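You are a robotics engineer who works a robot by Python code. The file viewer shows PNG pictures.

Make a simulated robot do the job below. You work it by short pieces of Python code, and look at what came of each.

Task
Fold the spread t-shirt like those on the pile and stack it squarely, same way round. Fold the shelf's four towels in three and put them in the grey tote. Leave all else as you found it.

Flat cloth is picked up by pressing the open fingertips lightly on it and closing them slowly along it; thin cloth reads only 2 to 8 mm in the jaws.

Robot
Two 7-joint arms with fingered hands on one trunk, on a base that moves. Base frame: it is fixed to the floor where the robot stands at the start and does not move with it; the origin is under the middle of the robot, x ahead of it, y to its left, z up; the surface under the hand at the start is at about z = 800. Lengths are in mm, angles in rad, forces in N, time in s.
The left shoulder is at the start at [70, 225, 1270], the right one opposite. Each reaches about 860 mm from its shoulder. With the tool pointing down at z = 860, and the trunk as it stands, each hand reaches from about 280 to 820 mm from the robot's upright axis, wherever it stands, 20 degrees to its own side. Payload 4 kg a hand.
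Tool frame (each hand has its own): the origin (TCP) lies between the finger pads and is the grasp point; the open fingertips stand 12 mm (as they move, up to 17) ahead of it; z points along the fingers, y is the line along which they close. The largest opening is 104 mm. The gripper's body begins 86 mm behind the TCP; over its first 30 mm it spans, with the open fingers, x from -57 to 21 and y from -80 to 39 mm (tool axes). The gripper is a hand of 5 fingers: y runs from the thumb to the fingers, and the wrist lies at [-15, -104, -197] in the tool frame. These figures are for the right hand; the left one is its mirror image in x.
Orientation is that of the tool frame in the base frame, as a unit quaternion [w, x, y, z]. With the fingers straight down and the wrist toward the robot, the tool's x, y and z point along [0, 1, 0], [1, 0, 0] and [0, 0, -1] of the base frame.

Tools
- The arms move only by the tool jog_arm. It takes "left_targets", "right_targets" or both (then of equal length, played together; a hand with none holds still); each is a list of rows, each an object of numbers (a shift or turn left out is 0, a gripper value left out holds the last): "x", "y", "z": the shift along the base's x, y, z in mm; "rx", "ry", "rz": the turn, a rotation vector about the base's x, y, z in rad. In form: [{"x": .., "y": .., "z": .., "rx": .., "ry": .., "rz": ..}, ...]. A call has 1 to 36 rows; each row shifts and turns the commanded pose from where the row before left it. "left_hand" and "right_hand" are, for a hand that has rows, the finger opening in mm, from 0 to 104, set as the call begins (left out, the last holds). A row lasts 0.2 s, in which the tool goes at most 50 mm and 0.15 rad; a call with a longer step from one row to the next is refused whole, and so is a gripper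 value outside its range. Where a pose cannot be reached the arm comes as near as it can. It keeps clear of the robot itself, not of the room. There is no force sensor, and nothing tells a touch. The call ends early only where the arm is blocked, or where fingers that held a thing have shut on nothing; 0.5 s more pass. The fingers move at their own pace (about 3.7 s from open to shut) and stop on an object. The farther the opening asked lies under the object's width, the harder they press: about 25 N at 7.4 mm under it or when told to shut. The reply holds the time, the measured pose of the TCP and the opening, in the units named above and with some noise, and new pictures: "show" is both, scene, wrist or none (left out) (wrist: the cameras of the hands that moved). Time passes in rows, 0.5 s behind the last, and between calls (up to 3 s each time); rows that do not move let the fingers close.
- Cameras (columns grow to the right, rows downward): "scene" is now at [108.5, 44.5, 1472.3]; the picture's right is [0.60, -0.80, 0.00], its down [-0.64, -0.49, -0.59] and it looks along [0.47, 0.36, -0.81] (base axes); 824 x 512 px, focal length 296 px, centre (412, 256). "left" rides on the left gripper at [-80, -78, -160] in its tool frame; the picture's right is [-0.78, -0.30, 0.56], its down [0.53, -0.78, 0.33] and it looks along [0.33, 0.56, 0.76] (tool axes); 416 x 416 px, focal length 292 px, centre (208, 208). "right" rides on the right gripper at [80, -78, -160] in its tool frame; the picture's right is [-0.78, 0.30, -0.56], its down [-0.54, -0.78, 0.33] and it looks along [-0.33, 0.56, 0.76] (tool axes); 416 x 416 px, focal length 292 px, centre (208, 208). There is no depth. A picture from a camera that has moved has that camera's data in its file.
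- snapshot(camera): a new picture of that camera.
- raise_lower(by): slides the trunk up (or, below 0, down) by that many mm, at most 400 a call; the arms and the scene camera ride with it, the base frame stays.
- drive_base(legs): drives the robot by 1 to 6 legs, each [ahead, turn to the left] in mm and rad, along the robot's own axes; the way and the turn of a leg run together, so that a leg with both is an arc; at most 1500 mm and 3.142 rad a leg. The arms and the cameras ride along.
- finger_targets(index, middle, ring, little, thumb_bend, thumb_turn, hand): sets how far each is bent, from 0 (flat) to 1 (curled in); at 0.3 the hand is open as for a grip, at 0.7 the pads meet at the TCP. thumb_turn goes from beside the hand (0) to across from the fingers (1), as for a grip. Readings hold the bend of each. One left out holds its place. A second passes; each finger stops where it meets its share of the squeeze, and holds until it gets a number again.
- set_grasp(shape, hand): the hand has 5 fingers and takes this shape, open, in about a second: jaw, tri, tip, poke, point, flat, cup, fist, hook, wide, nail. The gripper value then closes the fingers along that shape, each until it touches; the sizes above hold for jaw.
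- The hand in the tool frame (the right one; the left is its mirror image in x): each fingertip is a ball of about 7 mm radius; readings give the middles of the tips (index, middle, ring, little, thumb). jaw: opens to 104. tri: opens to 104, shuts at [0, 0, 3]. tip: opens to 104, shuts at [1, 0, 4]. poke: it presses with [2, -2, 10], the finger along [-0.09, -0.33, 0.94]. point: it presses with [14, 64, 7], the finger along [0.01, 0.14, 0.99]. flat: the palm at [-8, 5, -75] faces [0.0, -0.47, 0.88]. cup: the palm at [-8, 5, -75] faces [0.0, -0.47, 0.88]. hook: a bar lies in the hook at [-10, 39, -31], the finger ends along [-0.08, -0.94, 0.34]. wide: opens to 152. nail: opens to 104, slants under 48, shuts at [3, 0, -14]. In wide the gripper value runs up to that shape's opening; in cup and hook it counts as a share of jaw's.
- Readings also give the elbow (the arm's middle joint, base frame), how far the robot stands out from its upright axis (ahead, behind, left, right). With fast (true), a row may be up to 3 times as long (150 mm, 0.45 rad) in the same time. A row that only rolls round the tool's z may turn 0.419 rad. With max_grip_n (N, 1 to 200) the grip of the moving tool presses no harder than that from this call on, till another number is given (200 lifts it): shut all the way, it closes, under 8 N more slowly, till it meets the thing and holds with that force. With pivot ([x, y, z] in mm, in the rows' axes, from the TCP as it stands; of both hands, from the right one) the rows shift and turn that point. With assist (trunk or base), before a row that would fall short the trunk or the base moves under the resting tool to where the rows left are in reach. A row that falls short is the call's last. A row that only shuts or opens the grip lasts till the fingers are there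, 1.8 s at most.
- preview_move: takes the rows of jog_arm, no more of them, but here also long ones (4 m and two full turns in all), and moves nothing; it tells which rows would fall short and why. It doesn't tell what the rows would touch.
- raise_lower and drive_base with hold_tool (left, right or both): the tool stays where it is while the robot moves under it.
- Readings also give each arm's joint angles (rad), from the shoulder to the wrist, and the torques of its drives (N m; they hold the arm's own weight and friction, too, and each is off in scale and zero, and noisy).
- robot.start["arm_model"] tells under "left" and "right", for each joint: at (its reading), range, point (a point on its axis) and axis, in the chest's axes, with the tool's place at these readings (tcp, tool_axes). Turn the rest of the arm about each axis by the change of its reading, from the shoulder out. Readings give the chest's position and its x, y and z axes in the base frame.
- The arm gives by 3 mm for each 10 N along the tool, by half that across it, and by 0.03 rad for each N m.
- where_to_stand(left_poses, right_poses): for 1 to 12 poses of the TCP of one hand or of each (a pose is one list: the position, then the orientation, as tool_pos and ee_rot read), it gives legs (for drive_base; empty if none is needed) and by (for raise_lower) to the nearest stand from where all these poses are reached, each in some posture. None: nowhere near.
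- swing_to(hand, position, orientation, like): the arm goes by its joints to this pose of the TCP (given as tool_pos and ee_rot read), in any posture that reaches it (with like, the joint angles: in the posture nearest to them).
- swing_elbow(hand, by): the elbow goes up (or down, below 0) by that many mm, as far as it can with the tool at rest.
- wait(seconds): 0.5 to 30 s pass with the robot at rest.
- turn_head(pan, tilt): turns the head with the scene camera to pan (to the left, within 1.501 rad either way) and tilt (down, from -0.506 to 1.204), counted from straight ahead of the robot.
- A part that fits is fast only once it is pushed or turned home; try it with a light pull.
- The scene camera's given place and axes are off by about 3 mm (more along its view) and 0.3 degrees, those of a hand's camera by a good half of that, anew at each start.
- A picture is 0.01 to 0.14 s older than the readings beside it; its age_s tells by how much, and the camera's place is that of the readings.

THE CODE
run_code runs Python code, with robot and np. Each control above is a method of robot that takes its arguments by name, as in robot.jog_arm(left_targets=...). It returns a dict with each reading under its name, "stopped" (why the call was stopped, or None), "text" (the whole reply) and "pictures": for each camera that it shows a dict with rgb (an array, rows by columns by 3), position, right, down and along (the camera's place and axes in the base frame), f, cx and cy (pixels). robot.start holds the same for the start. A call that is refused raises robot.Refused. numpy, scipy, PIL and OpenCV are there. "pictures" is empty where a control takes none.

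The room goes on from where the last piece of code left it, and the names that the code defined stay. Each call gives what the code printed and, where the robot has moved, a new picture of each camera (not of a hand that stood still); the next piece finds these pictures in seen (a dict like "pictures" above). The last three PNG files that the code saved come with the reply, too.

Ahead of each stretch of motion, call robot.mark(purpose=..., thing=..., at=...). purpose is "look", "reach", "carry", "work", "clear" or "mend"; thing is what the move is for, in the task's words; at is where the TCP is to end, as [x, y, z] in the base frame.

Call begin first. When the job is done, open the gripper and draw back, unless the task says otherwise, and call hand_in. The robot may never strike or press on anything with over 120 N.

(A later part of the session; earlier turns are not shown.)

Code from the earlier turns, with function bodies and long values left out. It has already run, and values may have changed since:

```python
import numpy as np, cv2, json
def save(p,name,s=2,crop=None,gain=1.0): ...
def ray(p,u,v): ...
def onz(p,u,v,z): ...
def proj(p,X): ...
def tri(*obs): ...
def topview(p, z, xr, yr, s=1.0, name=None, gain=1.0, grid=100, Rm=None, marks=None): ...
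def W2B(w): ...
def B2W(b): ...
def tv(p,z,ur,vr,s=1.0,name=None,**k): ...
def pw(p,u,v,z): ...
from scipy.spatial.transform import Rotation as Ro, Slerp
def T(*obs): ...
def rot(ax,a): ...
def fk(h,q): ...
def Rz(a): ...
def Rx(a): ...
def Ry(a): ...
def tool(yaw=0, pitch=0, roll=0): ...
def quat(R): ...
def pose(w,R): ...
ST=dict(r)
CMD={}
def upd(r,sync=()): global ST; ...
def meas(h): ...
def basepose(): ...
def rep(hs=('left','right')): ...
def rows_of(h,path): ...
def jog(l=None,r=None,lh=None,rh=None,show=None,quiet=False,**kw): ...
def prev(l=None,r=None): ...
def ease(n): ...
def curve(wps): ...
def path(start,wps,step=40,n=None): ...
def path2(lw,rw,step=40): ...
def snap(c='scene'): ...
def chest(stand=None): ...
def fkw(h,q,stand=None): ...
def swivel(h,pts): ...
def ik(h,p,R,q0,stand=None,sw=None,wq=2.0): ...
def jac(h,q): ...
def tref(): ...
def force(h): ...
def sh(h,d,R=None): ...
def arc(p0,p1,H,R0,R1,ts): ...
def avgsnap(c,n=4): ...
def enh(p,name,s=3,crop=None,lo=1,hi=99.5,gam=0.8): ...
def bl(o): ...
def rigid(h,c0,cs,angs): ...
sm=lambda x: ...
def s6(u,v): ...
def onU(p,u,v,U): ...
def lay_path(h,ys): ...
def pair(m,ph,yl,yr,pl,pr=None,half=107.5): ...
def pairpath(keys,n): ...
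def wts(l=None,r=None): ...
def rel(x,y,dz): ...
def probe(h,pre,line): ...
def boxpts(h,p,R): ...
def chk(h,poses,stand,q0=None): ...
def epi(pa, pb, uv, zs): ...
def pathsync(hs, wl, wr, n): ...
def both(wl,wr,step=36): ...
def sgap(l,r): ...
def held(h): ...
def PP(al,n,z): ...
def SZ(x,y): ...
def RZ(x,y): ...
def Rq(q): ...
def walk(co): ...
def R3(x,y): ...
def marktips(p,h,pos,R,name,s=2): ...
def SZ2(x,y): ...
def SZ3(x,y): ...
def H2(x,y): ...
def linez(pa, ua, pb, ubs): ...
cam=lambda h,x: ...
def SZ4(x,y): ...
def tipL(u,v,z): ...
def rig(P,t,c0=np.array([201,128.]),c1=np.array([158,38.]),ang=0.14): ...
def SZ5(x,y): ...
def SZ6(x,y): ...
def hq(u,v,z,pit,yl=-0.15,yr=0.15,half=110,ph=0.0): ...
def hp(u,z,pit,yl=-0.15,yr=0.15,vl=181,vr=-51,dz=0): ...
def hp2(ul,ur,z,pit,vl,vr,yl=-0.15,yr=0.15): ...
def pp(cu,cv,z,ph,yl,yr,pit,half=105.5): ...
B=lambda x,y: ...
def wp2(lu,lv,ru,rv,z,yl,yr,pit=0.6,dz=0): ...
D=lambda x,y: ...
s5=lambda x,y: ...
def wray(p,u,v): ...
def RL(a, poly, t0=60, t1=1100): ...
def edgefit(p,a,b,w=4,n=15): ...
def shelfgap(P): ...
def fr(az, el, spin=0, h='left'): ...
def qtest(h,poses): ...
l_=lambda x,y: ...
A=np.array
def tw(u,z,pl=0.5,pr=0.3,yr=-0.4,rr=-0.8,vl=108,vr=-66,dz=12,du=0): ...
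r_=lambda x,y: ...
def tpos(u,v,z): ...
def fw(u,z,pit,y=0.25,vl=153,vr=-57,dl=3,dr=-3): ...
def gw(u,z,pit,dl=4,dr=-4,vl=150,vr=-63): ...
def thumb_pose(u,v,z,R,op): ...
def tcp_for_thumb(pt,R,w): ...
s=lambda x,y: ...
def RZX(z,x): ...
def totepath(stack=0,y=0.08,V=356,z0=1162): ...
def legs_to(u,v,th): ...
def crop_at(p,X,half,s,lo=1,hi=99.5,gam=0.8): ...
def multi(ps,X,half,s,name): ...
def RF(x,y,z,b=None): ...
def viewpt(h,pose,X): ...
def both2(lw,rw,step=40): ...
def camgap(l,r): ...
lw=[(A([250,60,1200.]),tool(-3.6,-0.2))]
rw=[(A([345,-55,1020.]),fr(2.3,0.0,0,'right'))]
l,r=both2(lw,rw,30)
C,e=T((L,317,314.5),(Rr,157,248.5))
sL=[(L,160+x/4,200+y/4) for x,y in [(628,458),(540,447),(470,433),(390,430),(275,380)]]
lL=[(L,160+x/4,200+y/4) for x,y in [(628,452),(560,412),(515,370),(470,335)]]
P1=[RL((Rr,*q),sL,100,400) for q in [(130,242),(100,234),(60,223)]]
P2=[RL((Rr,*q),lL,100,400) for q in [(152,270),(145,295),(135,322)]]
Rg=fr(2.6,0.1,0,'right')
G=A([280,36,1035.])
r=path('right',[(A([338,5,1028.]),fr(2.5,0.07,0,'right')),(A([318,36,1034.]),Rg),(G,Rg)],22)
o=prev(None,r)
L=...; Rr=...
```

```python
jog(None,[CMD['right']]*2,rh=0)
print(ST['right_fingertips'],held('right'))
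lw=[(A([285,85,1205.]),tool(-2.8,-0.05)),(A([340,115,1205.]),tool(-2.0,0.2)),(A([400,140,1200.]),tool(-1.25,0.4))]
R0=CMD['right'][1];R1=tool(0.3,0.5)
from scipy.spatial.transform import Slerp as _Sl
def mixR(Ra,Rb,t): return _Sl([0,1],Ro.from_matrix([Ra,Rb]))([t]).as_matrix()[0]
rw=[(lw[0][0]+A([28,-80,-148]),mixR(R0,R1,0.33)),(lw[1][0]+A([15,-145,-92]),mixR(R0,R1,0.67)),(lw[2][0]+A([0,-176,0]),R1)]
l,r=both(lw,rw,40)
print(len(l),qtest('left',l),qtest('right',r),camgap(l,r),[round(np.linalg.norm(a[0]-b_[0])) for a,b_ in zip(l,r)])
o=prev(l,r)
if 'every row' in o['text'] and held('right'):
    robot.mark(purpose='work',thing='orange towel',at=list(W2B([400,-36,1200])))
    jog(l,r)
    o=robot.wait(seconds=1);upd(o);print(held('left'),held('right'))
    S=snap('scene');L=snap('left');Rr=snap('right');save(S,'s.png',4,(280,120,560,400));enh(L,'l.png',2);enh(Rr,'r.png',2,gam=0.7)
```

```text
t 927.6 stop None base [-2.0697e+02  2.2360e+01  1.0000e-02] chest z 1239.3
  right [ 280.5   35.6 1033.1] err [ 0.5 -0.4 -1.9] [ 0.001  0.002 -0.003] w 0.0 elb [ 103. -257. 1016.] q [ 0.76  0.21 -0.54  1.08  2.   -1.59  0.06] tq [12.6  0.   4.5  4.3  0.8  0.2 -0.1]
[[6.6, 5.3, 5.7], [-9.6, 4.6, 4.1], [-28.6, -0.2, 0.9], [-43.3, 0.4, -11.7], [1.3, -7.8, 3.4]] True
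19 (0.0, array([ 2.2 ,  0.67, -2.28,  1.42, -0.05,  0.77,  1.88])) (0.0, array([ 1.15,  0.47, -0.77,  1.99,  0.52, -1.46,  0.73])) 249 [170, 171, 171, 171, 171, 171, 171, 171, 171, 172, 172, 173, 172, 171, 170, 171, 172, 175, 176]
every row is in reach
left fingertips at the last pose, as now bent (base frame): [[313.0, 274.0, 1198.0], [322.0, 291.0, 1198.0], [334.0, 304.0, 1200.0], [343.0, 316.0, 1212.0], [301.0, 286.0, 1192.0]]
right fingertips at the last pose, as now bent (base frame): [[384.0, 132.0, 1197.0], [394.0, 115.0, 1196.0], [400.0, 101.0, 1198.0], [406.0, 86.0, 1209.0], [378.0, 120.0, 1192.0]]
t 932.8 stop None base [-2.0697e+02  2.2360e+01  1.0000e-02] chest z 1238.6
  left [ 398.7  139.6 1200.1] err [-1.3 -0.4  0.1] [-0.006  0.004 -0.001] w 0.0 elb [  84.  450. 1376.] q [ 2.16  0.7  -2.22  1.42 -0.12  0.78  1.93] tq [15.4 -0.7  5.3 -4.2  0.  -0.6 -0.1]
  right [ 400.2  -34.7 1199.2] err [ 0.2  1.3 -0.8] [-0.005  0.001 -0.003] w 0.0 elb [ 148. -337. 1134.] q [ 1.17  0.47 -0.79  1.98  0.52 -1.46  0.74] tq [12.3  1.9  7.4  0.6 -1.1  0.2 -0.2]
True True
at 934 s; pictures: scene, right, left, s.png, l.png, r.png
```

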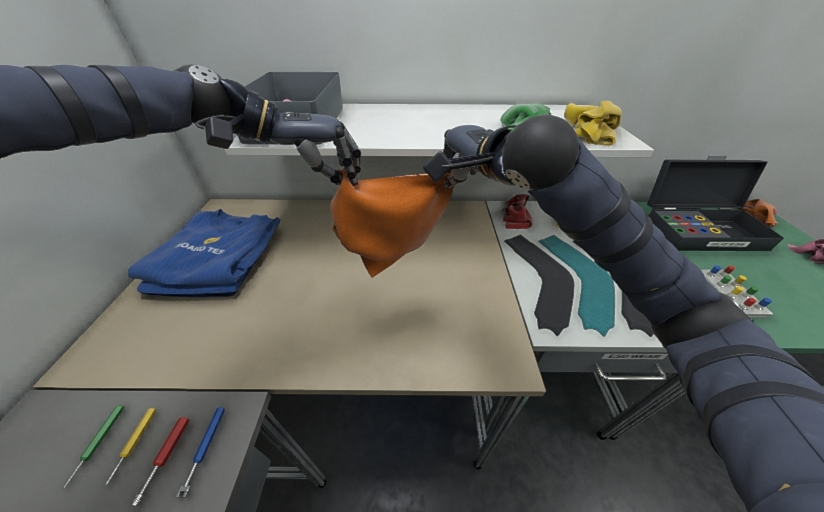

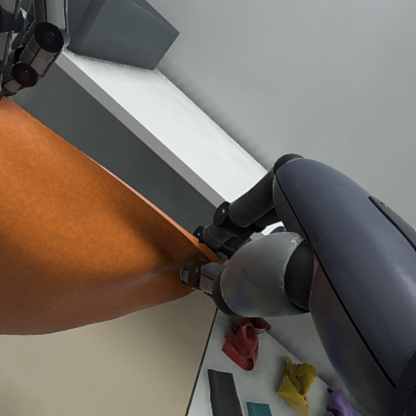

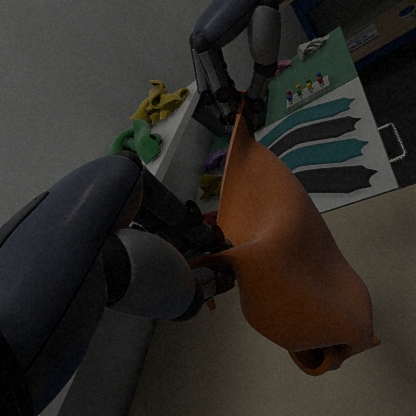

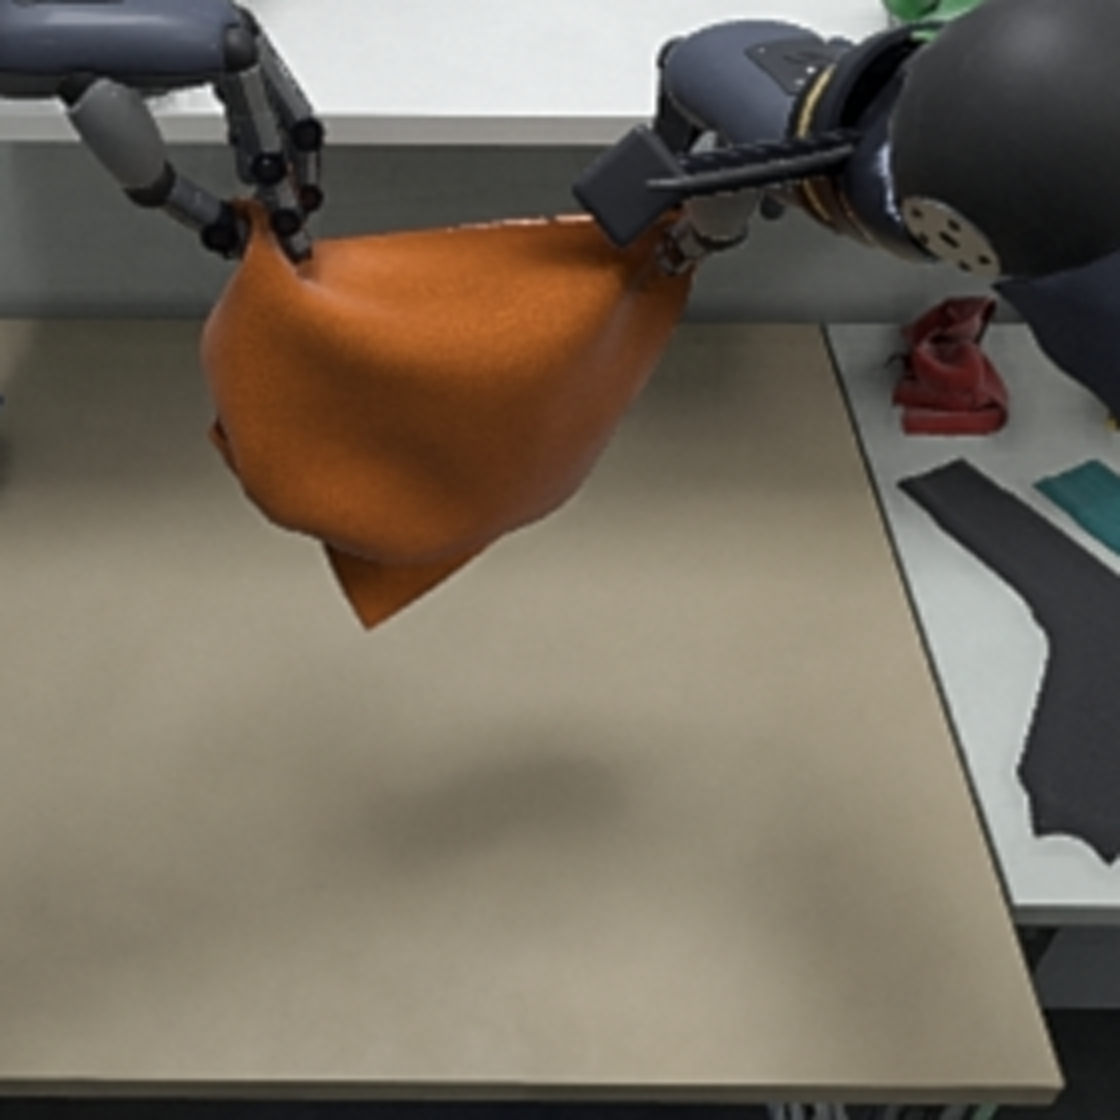

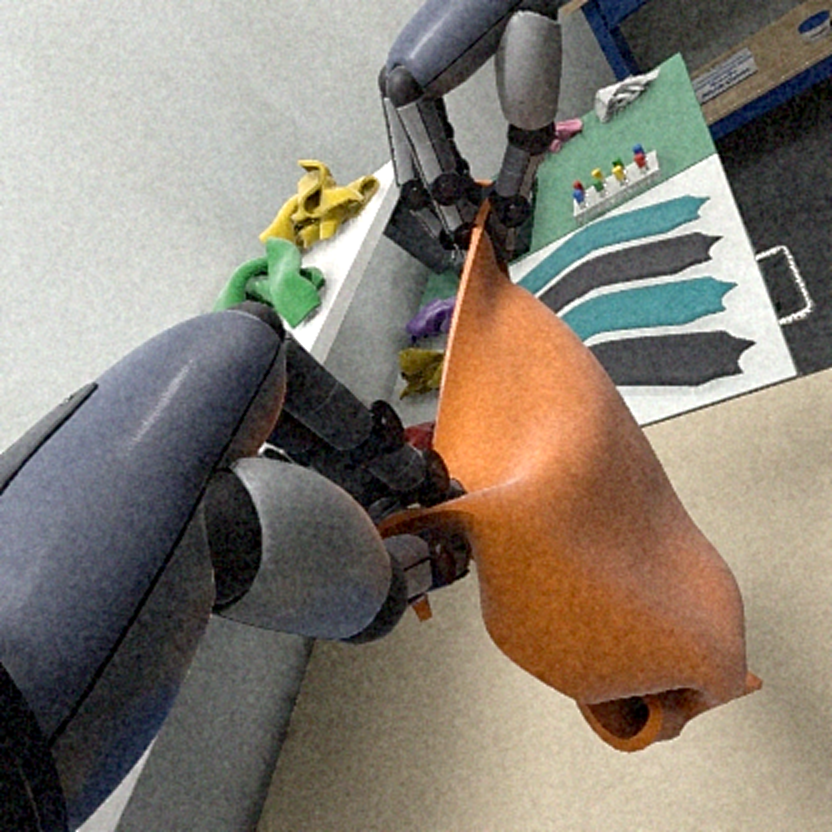

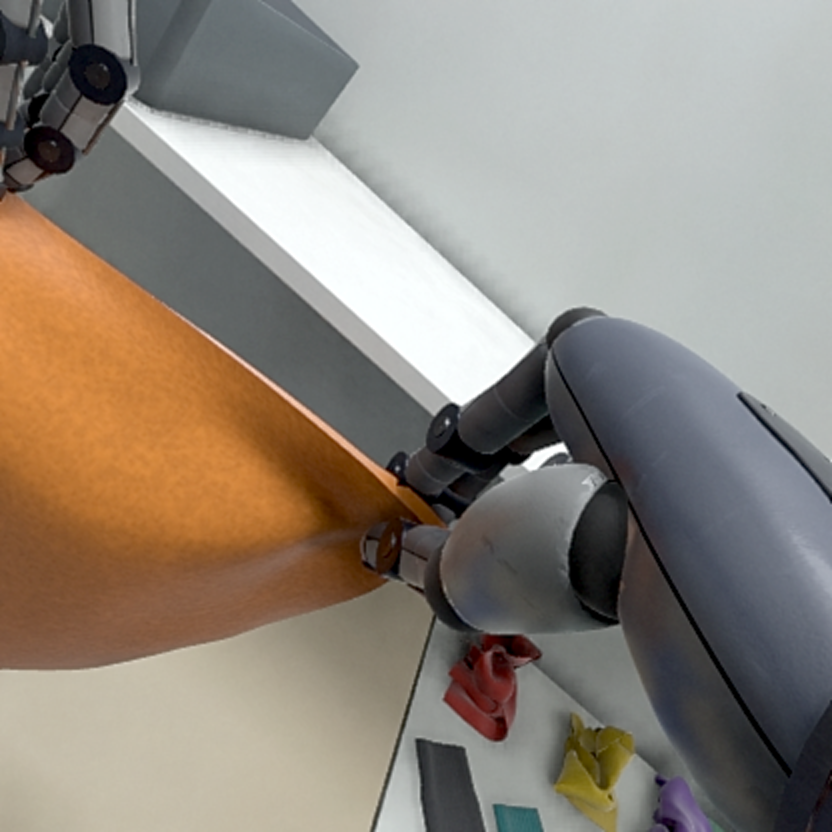

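```python
pl,Rl=CMD['left'];pr,Rr_=CMD['right']
seq=[(0,0,50),(-20,0,-90),(20,0,50),(-20,0,-90),(20,0,50),(-20,0,-90),(0,0,0),(0,0,0)]
l=[(pl+A(d)+A([0,-4,0]),Rl) for d in seq];r=[(pr+A(d)+A([0,4,0]),Rr_) for d in seq]
o=prev(l,r)
if 'every row' in o['text']:
    jog(l,r,fast=True)
    o=robot.wait(seconds=1.5);upd(o);print(held('left'),held('right'))
    S=snap('scene');L=avgsnap('left',2);Rr=snap('right');save(S,'s.png',4,(280,120,560,400));enh(L,'l.png',4,(180,180,416,416));enh(Rr,'r.png',2,gam=0.7)
```

```text
every row is in reach
left fingertips at the last pose, as now bent (base frame): [[315.0, 271.0, 1198.0], [329.0, 283.0, 1198.0], [336.0, 300.0, 1200.0], [345.0, 312.0, 1212.0], [309.0, 288.0, 1193.0]]
right fingertips at the last pose, as now bent (base frame): [[382.0, 136.0, 1197.0], [391.0, 123.0, 1196.0], [399.0, 105.0, 1198.0], [405.0, 90.0, 1209.0], [376.0, 125.0, 1193.0]]
t 936.6 stop None base [-2.0706e+02  2.2400e+01  1.0000e-02] chest z 1239.1
  left [ 400.3  136.5 1199.9] err [ 0.3  0.5 -0.1] [ 0.     0.003 -0.003] w 0.0 elb [  87.  447. 1377.] q [ 2.16  0.69 -2.21  1.42 -0.14  0.77  1.94] tq [15.1 -1.8  6.7 -3.1  0.6 -0.5 -0. ]
  right [ 400.7  -30.8 1198.2] err [ 0.7  1.2 -1.8] [-0.     0.003 -0.004] w 0.0 elb [ 149. -337. 1136.] q [ 1.18  0.48 -0.81  1.98  0.52 -1.45  0.76] tq [11.7  0.7  7.1  1.1 -0.8  0.8 -0.1]
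True True
at 939 s; pictures: scene, s.png, l.png, r.png
```

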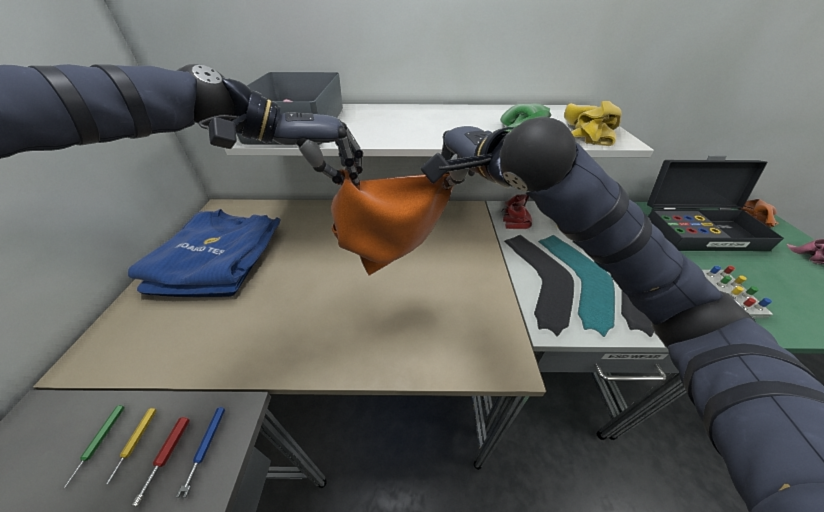

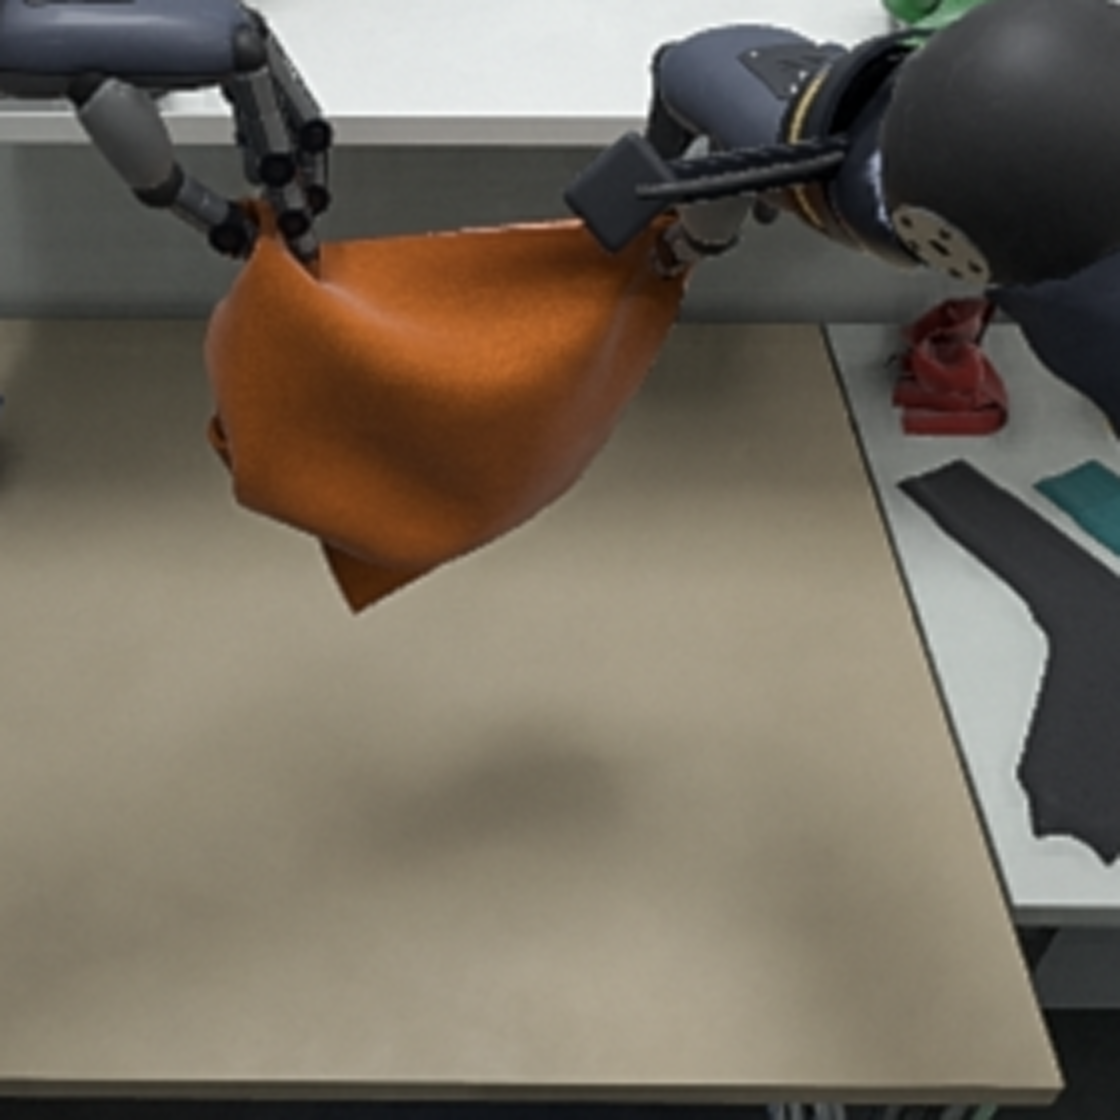

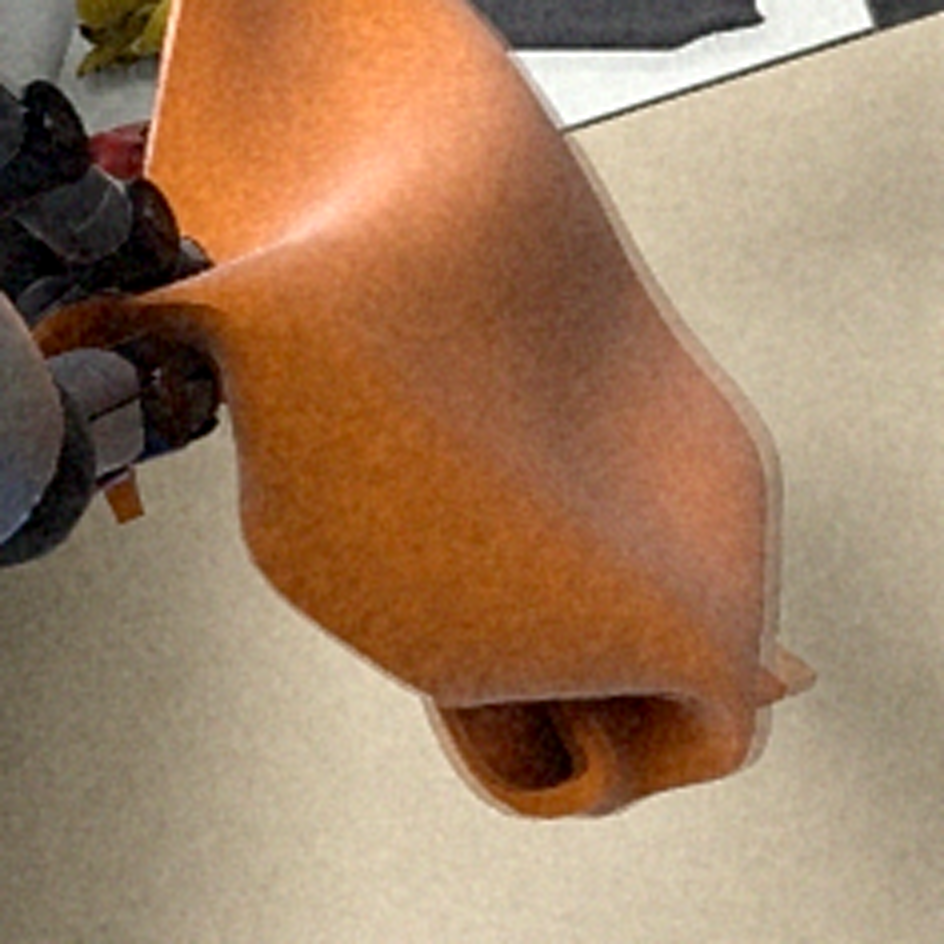

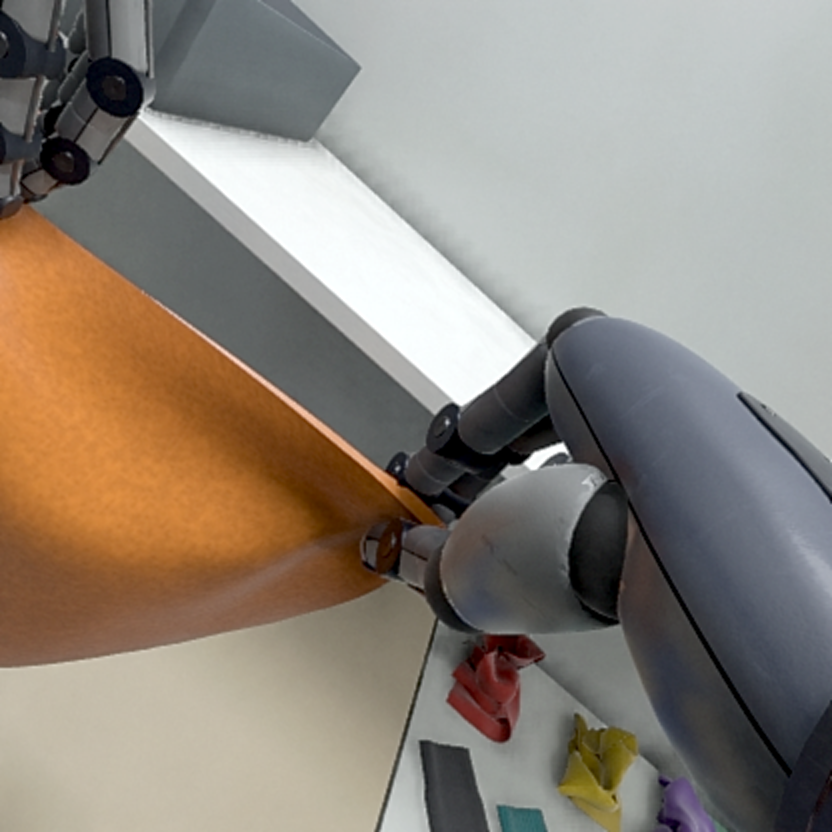

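```python
robot.mark(purpose='mend',thing='orange towel',at=list(W2B([350,0,1030])))
pl,Rl=CMD['left'];pr,Rr_=CMD['right']
Rp=fr(0.9,0.1,0,'right')
rw=[(pr+A([-15,-40,10]),Rr_),(A([320,-130,1120.]),mixR(Rr_,Rp,0.5)),(A([270,-90,1035.]),Rp)]
lw=[(pl+A([0,0,2]),Rl),(A([410,100,1215.]),tool(-0.6,0.55)),(A([420,40,1230.]),tool(0.05,0.7))]
l,r=both(lw,rw,40)
print(len(l),qtest('left',l),qtest('right',r),camgap(l,r))
o=prev(l,r)
if 'every row' in o['text']:
    jog(None,[CMD['right']],rh=36,quiet=True)
    jog(l,r)
    o=robot.wait(seconds=2.5);upd(o);print(held('left'))
    S=snap('scene');L=snap('left');Rr=snap('right');save(S,'s.png',4,(300,120,580,400));enh(L,'l.png',2);enh(Rr,'r.png',2,gam=0.7)
```

```text
14 (0.0, array([ 2.59, -0.06, -2.5 ,  1.87,  0.87, -0.93,  2.34])) (0.0, array([-0.3 ,  0.16, -0.16,  2.35,  0.1 , -0.53,  1.53])) 248
every row is in reach
left fingertips at the last pose, as now bent (base frame): [[381.0, 197.0, 1230.0], [372.0, 214.0, 1230.0], [358.0, 225.0, 1230.0], [346.0, 236.0, 1240.0], [365.0, 197.0, 1221.0]]
right fingertips at the last pose, as now bent (base frame): [[291.0, 26.0, 1040.0], [288.0, 25.0, 1024.0], [282.0, 20.0, 1006.0], [280.0, 6.0, 992.0], [278.0, 27.0, 1035.0]]
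t 944.1 stop None base [-2.0697e+02  2.2360e+01  1.0000e-02] chest z 1238.9
  left [ 418.9   40.4 1230.1] err [-1.1  0.4  0.1] [ 0.004 -0.001  0.   ] w 0.0 elb [  89.  280. 1477.] q [ 2.42  0.13 -2.29  1.87  0.79 -1.13  2.13] tq [13.7  2.5  3.5 -4.5 -1.  -0.6  0.1]
  right [ 270.   -89.9 1033.7] err [ 0.   0.1 -1.3] [0.002 0.003 0.001] w 37.0 elb [-210. -269.  924.] q [-0.3   0.21 -0.19  2.35  0.02 -0.53  1.64] tq [ 3.7  1.   1.9  5.  -0.1  1.2 -0.2]
True
at 947 s; pictures: scene, right, left, s.png, l.png, r.png
```

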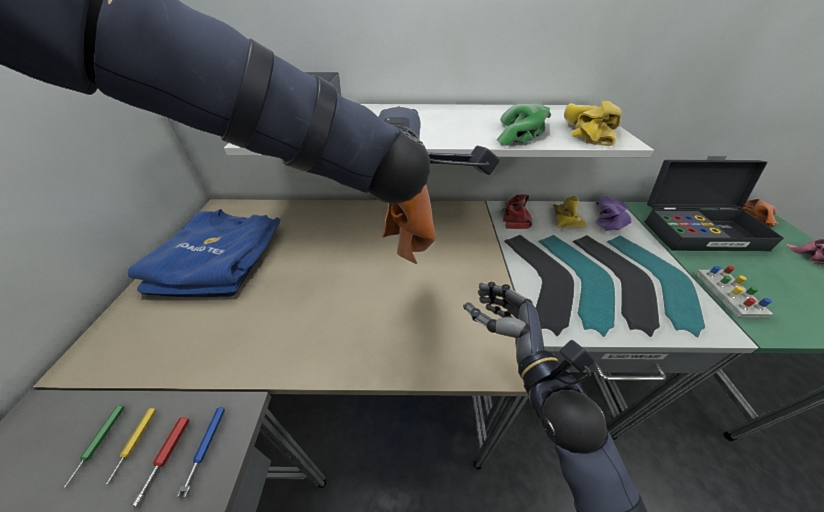

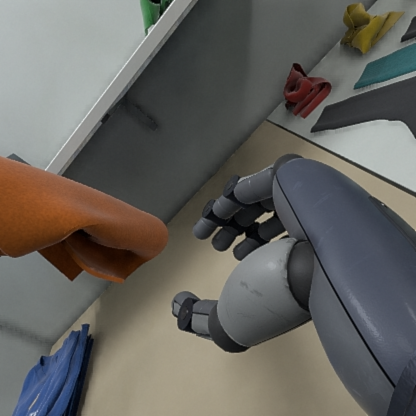

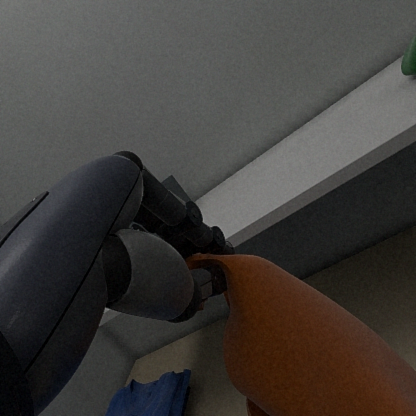

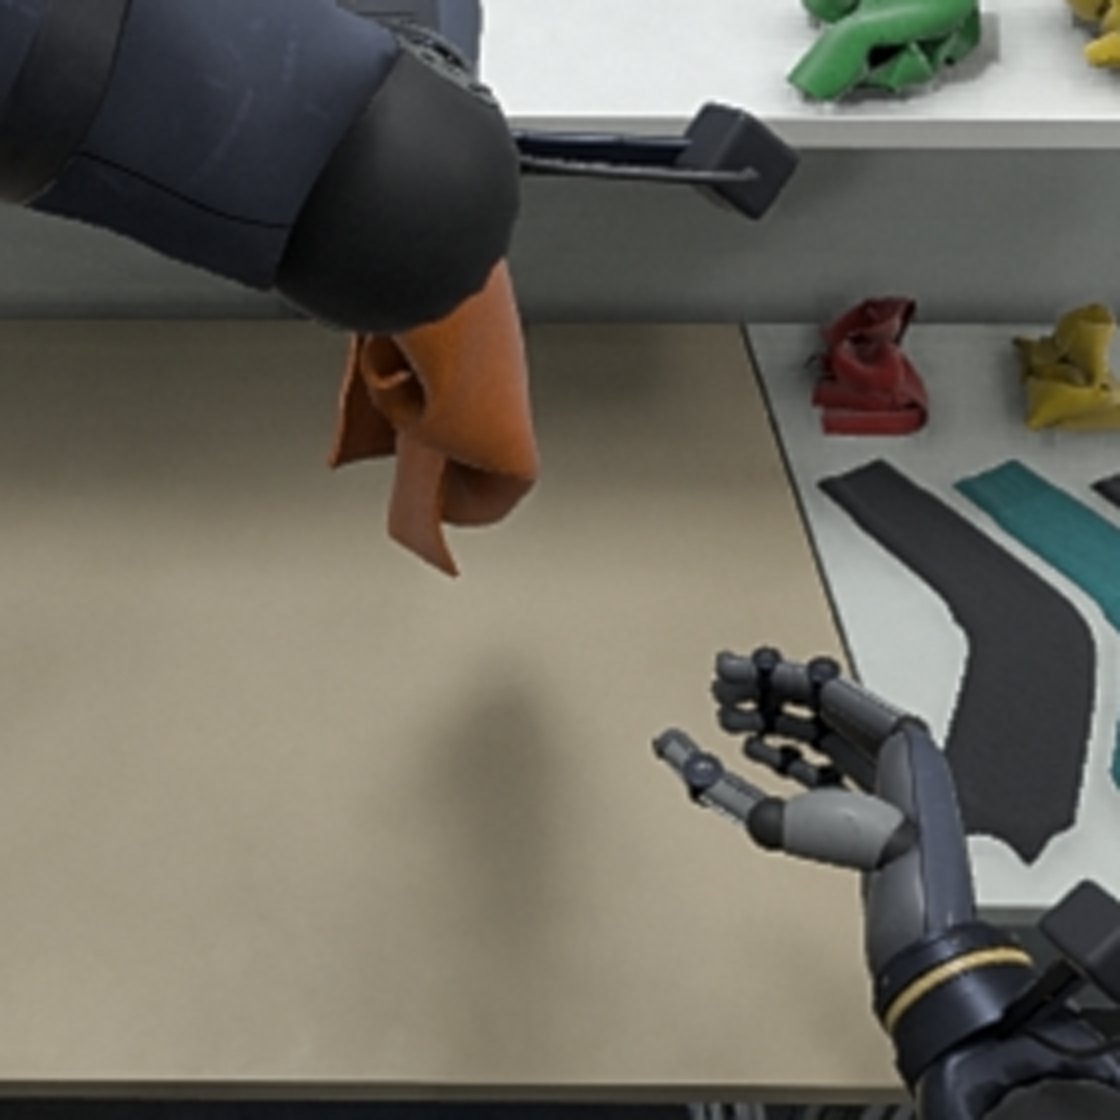

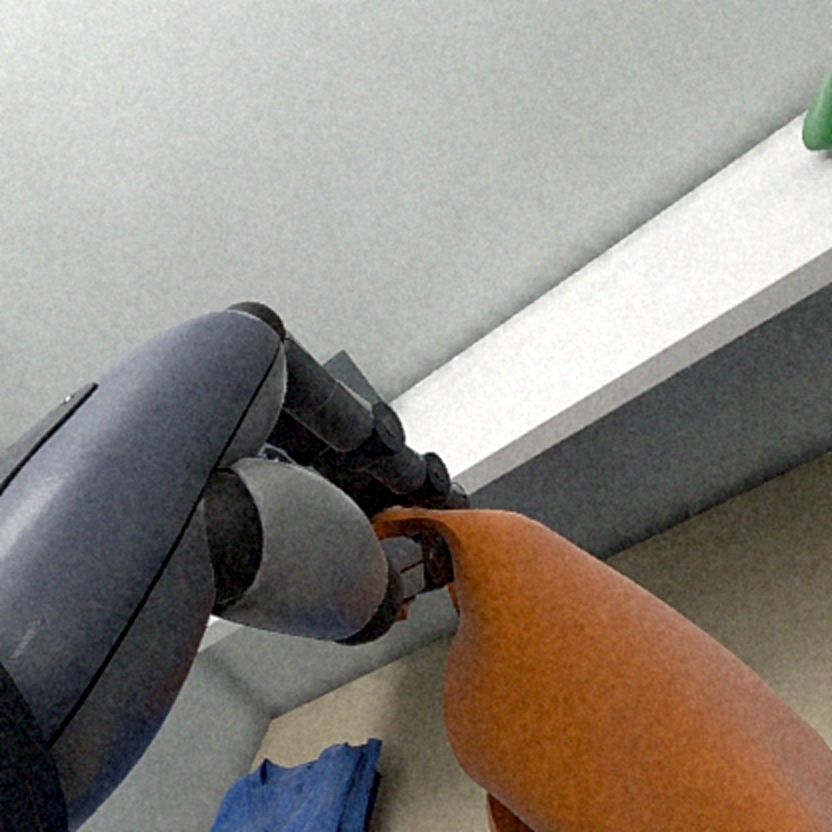

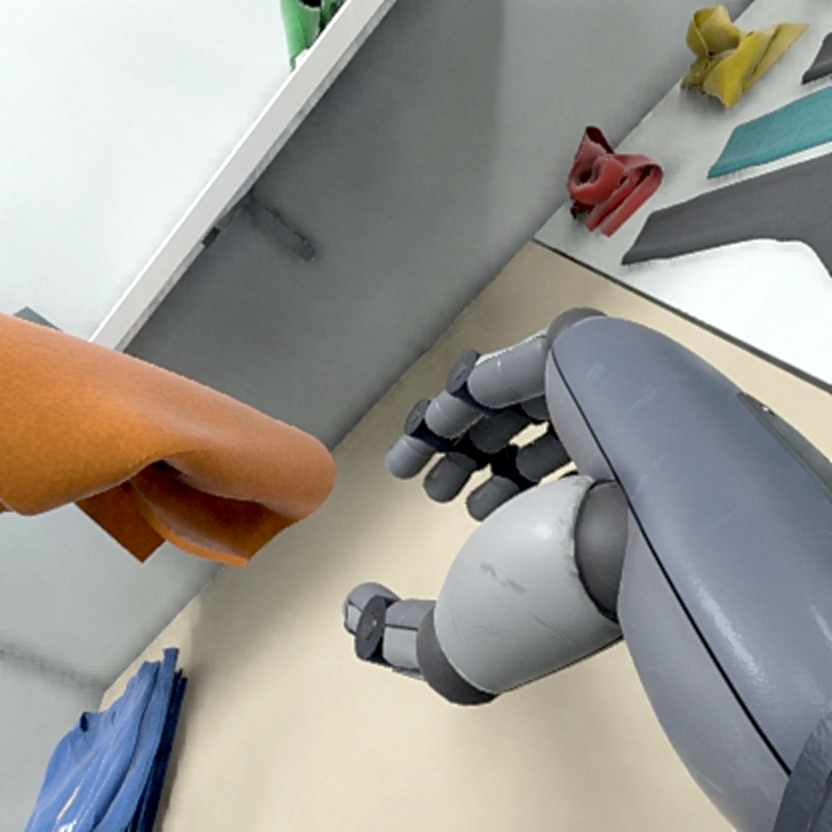

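```python
S=snap('scene');Rr=snap('right')
multi([S],[400,30,1060],40,10,'s.png');enh(Rr,'r.png',7,(30,200,180,310),gam=0.7)
```

```text
(371, 200) [ -74.   24. 1456.]
at 948 s; pictures: s.png, r.png
```

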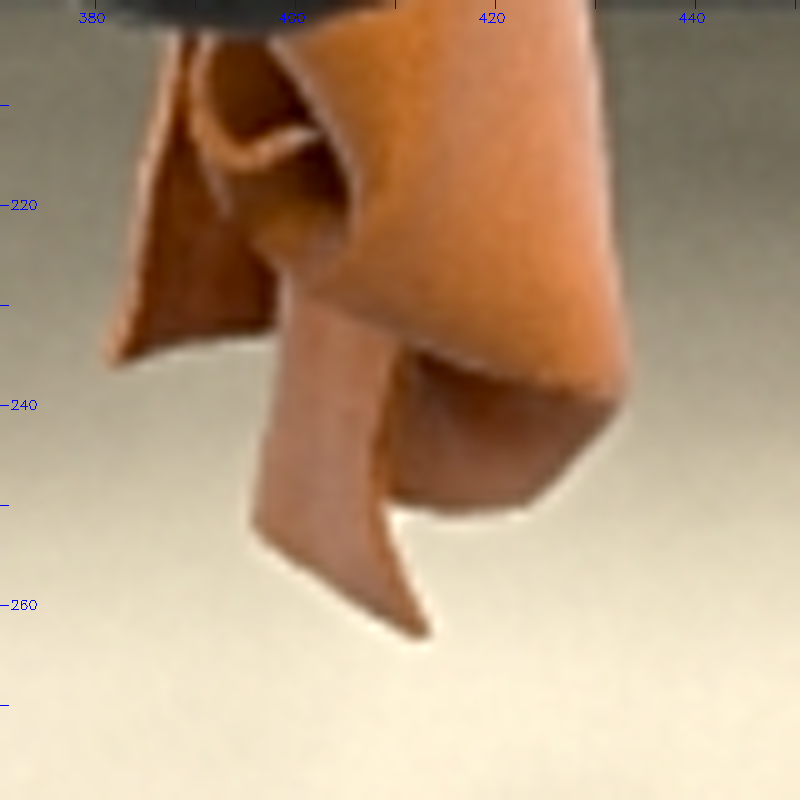

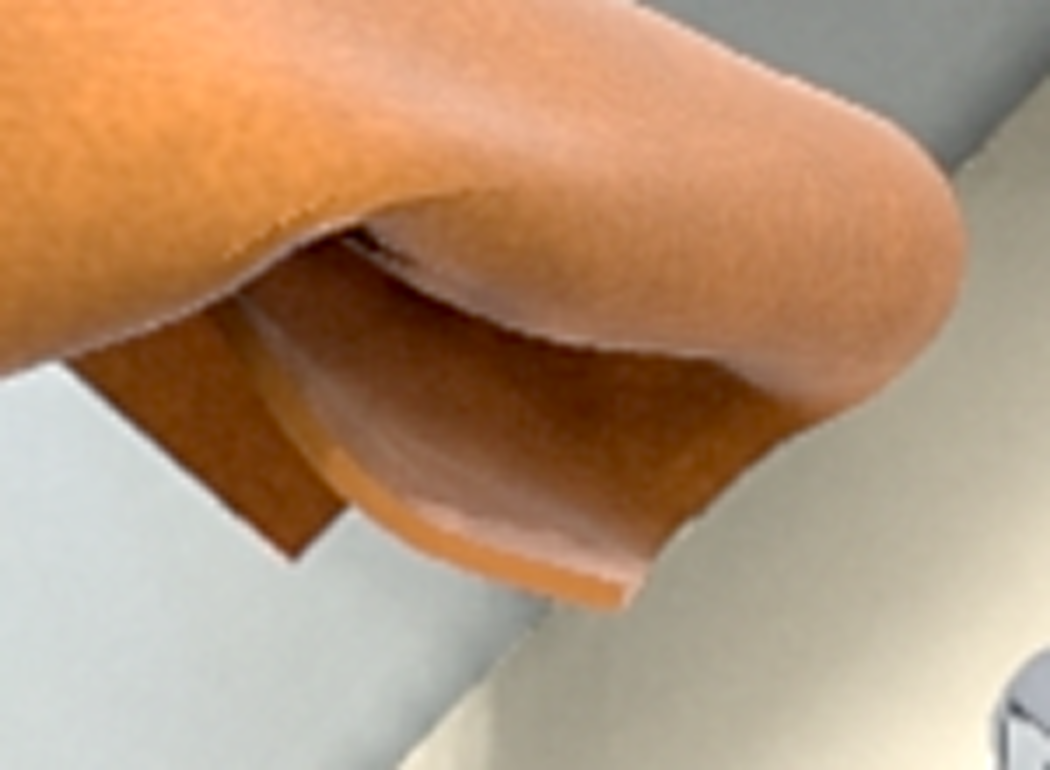

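```python
C,e=T((S,413,263),(Rr,120,285));print(C,e,np.linalg.norm(C-meas('left')[0]))
sS=[(S,413,263),(S,409,251),(S,408.5,244),(S,410,236)]
lS=[(S,413,263),(S,405,258),(S,396,252)]
print([RL((Rr,30+x/7,200+y/7),sS,150,450) for x,y in [(500,565),(400,515),(320,450),(250,350)]])
print([RL((Rr,30+x/7,200+y/7),lS,150,450) for x,y in [(660,550),(720,495),(790,440)]])
```

```text
[ 364.7   25.7 1026.1] [1.8, 1.8] 211.5393073993023
[(array([ 357.,   27., 1046.]), 0.1), (array([ 362.,   32., 1060.]), 0.0), (array([ 369.,   34., 1073.]), 0.0), (array([ 378.,   31., 1088.]), 0.0)]
[(array([ 417.,   56., 1004.]), 0.0), (array([451.,  62., 989.]), 3.0), (array([476.,  59., 976.]), 6.3)]
at 948 s; pictures: none, as the robot has not moved
```

```python
Rg=fr(0.62,0.1,0,'right');G=A([381,37,1043.])
r=path('right',[(G-Rg[:,2]*60,Rg),(G,Rg)],28)
print(len(r),qtest('right',r))
o=prev(None,r)
if 'every row' in o['text']:
    jog(None,r,rh=40)
    S=snap('scene');Rr=snap('right');multi([S],[400,30,1060],45,9,'s.png');enh(Rr,'r.png',4,(90,150,320,380),gam=0.7)
```

```text
8 (0.0, array([-0.01, -0.4 , -0.37,  1.89, -0.91, -0.56,  1.96]))
every row is in reach
right fingertips at the last pose, as now bent (base frame): [[360.0, 173.0, 1047.0], [359.0, 172.0, 1030.0], [356.0, 167.0, 1014.0], [351.0, 154.0, 1000.0], [316.0, 198.0, 1041.0]]
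t 950.6 stop None base [-2.0697e+02  2.2360e+01  1.0000e-02] chest z 1239.1
  right [ 380.8   36.6 1041.9] err [-0.2 -0.4 -1.1] [-0.    -0.004  0.   ] w 40.0 elb [ -29. -209.  926.] q [ 0.28  0.07 -0.77  1.88 -0.88 -1.02  2.48] tq [ 7.7 -3.   2.6  4.6 -0.7  0.8 -0.2]
(366, 195) [ -74.   24. 1456.]
at 951 s; pictures: scene, right, s.png, r.png
```

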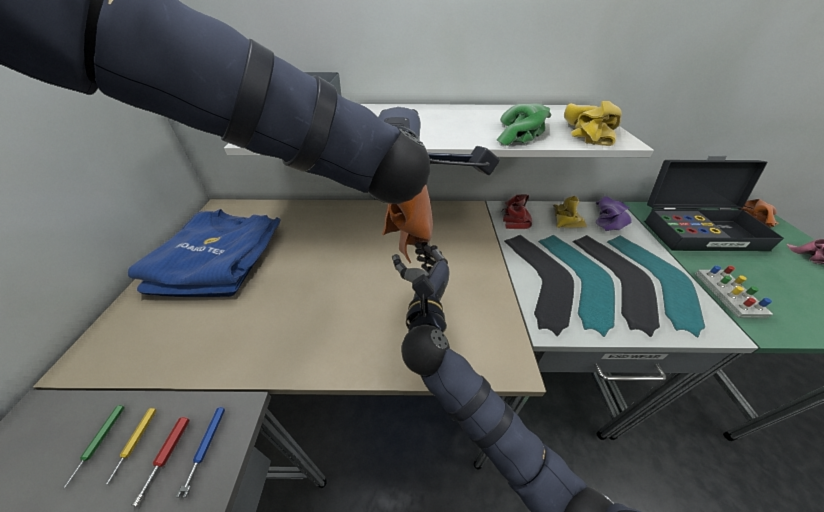

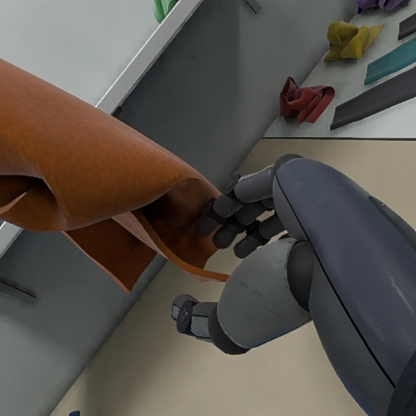

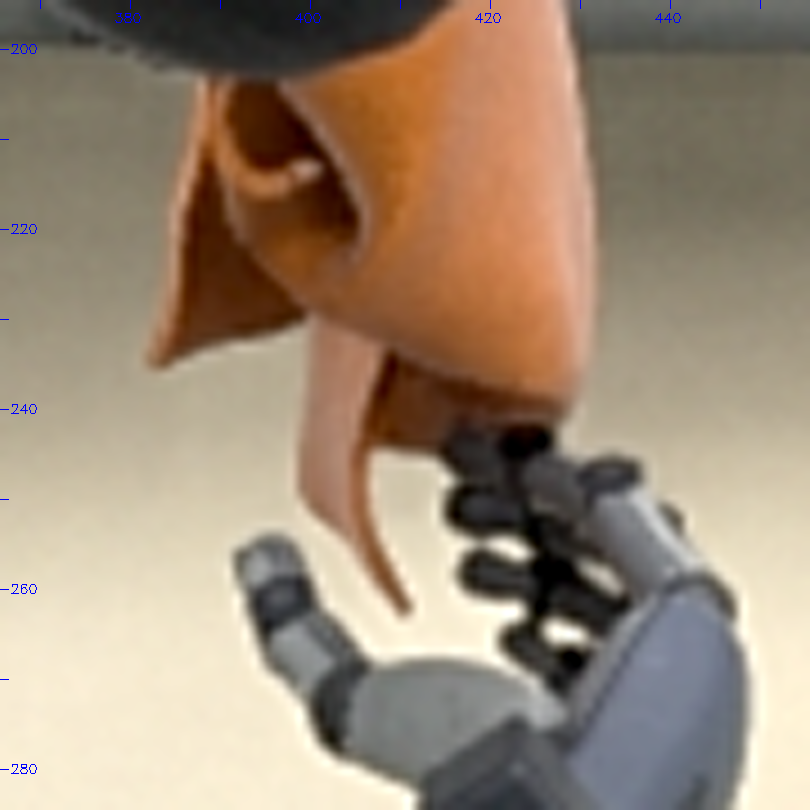

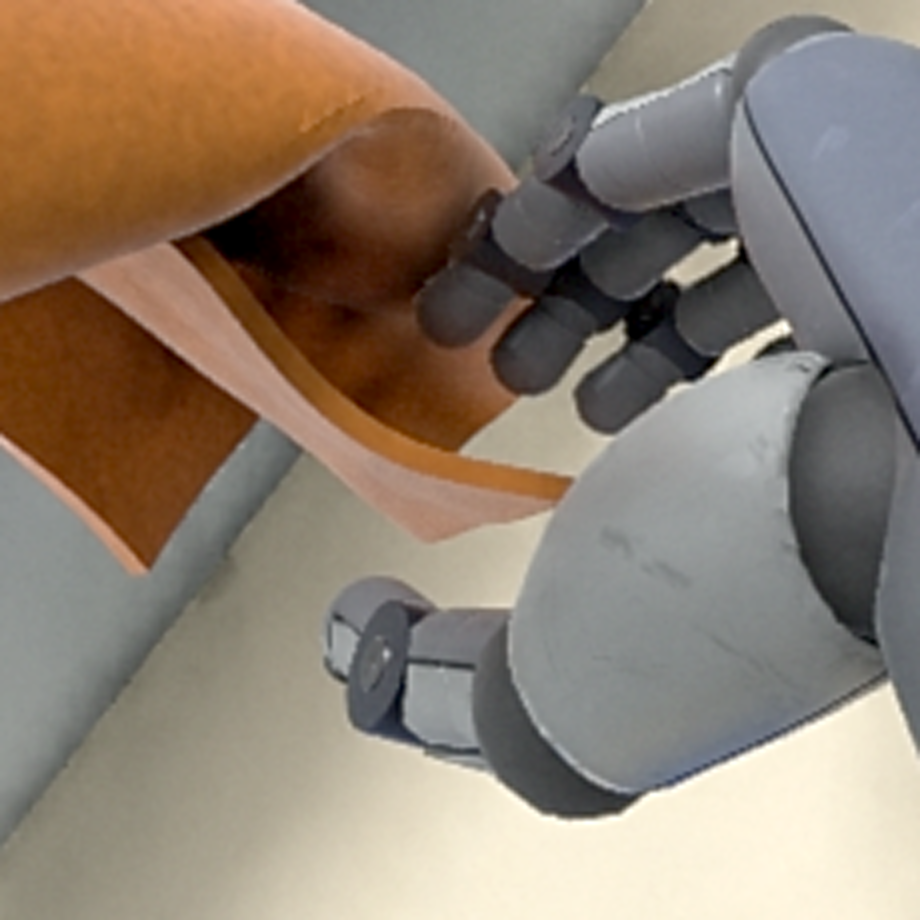

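```python
p_,R_=meas('right')
sS=[(S,410.5,262.5),(S,406.5,254),(S,406,246),(S,408.5,235)]
for x,y in [(560,487),(440,462),(340,410)]:
    X,e=RL((Rr,90+x/4,150+y/4),sS,100,300);print(X,e,(R_.T@(X-p_)).round())
jog(None,[CMD['right']]*2,rh=0)
print(ST['right_fingertips'],held('right'))
lw=[(A([410,130,1200.]),tool(-0.6,0.6))]
rw=[(A([385,-60,1060.]),mixR(CMD['right'][1],tool(0.7,0.8),0.5))]
l,r=both(lw,rw,30)
print(len(l),qtest('left',l),qtest('right',r),camgap(l,r),[round(np.linalg.norm(a[0]-b_[0])) for a,b_ in zip(l,r)])
o=prev(l,r)
if 'every row' in o['text'] and held('right'):
    jog(l,r);print(held('left'),held('right'))
    S=snap('scene');L=snap('left');Rr=snap('right');save(S,'s.png',4,(280,120,560,400));enh(L,'l.png',2);enh(Rr,'r.png',2,gam=0.7)
```

```text
[ 382.   32. 1019.] 0.0 [-23.   4.   0.]
[ 336.   33. 1067.] 0.0 [ 21. -23. -41.]
[ 360.   38. 1071.] 0.0 [ 27. -13. -19.]
t 954.5 stop None base [-2.0697e+02  2.2360e+01  1.0000e-02] chest z 1239.1
  right [ 381.5   36.9 1041.4] err [ 0.5 -0.1 -1.6] [-0.001 -0.001  0.   ] w 0.0 elb [ -29. -209.  926.] q [ 0.28  0.07 -0.77  1.88 -0.88 -1.02  2.48] tq [ 8.1 -2.9  2.7  4.5 -0.7  0.8 -0.1]
[[6.2, 3.1, 3.6], [-13.6, 0.2, 3.1], [-27.7, 0.4, -0.1], [-43.1, 1.7, -11.6], [0.9, -9.2, 3.0]] True
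8 (0.0, array([ 2.38,  0.72, -2.42,  1.92,  0.24, -0.23,  1.91])) (0.0, array([ 0.5 ,  0.74, -0.86,  2.04, -0.52, -0.63,  2.07])) 167 [189, 186, 187, 193, 203, 218, 231, 237]
every row is in reach
left fingertips at the last pose, as now bent (base frame): [[331.0, 271.0, 1198.0], [338.0, 290.0, 1199.0], [332.0, 307.0, 1199.0], [330.0, 323.0, 1210.0], [321.0, 284.0, 1192.0]]
right fingertips at the last pose, as now bent (base frame): [[378.0, 101.0, 1064.0], [385.0, 90.0, 1049.0], [392.0, 80.0, 1040.0], [397.0, 62.0, 1035.0], [372.0, 98.0, 1053.0]]
t 957.4 stop None base [-2.0697e+02  2.2360e+01  1.0000e-02] chest z 1238.5
  left [ 407.7  128.2 1196.7] err [-2.3 -1.8 -3.3] [-0.004  0.003 -0.008] w 0.0 elb [  53.  473. 1389.] q [ 2.29  0.78 -2.3   1.93  0.51 -0.26  1.57] tq [16.   0.6  6.8 -7.1 -0.8 -1.6 -0.3]
  right [ 384.3  -57.  1060.7] err [-0.7  3.   0.7] [-0.001  0.001  0.004] w 0.0 elb [   0. -408. 1019.] q [ 0.49  0.72 -0.84  2.05 -0.51 -0.62  2.04] tq [ 7.1  6.4  6.3  1.3 -0.4 -1.3 -0.4]
True True
at 958 s; pictures: scene, right, left, s.png, l.png, r.png
```

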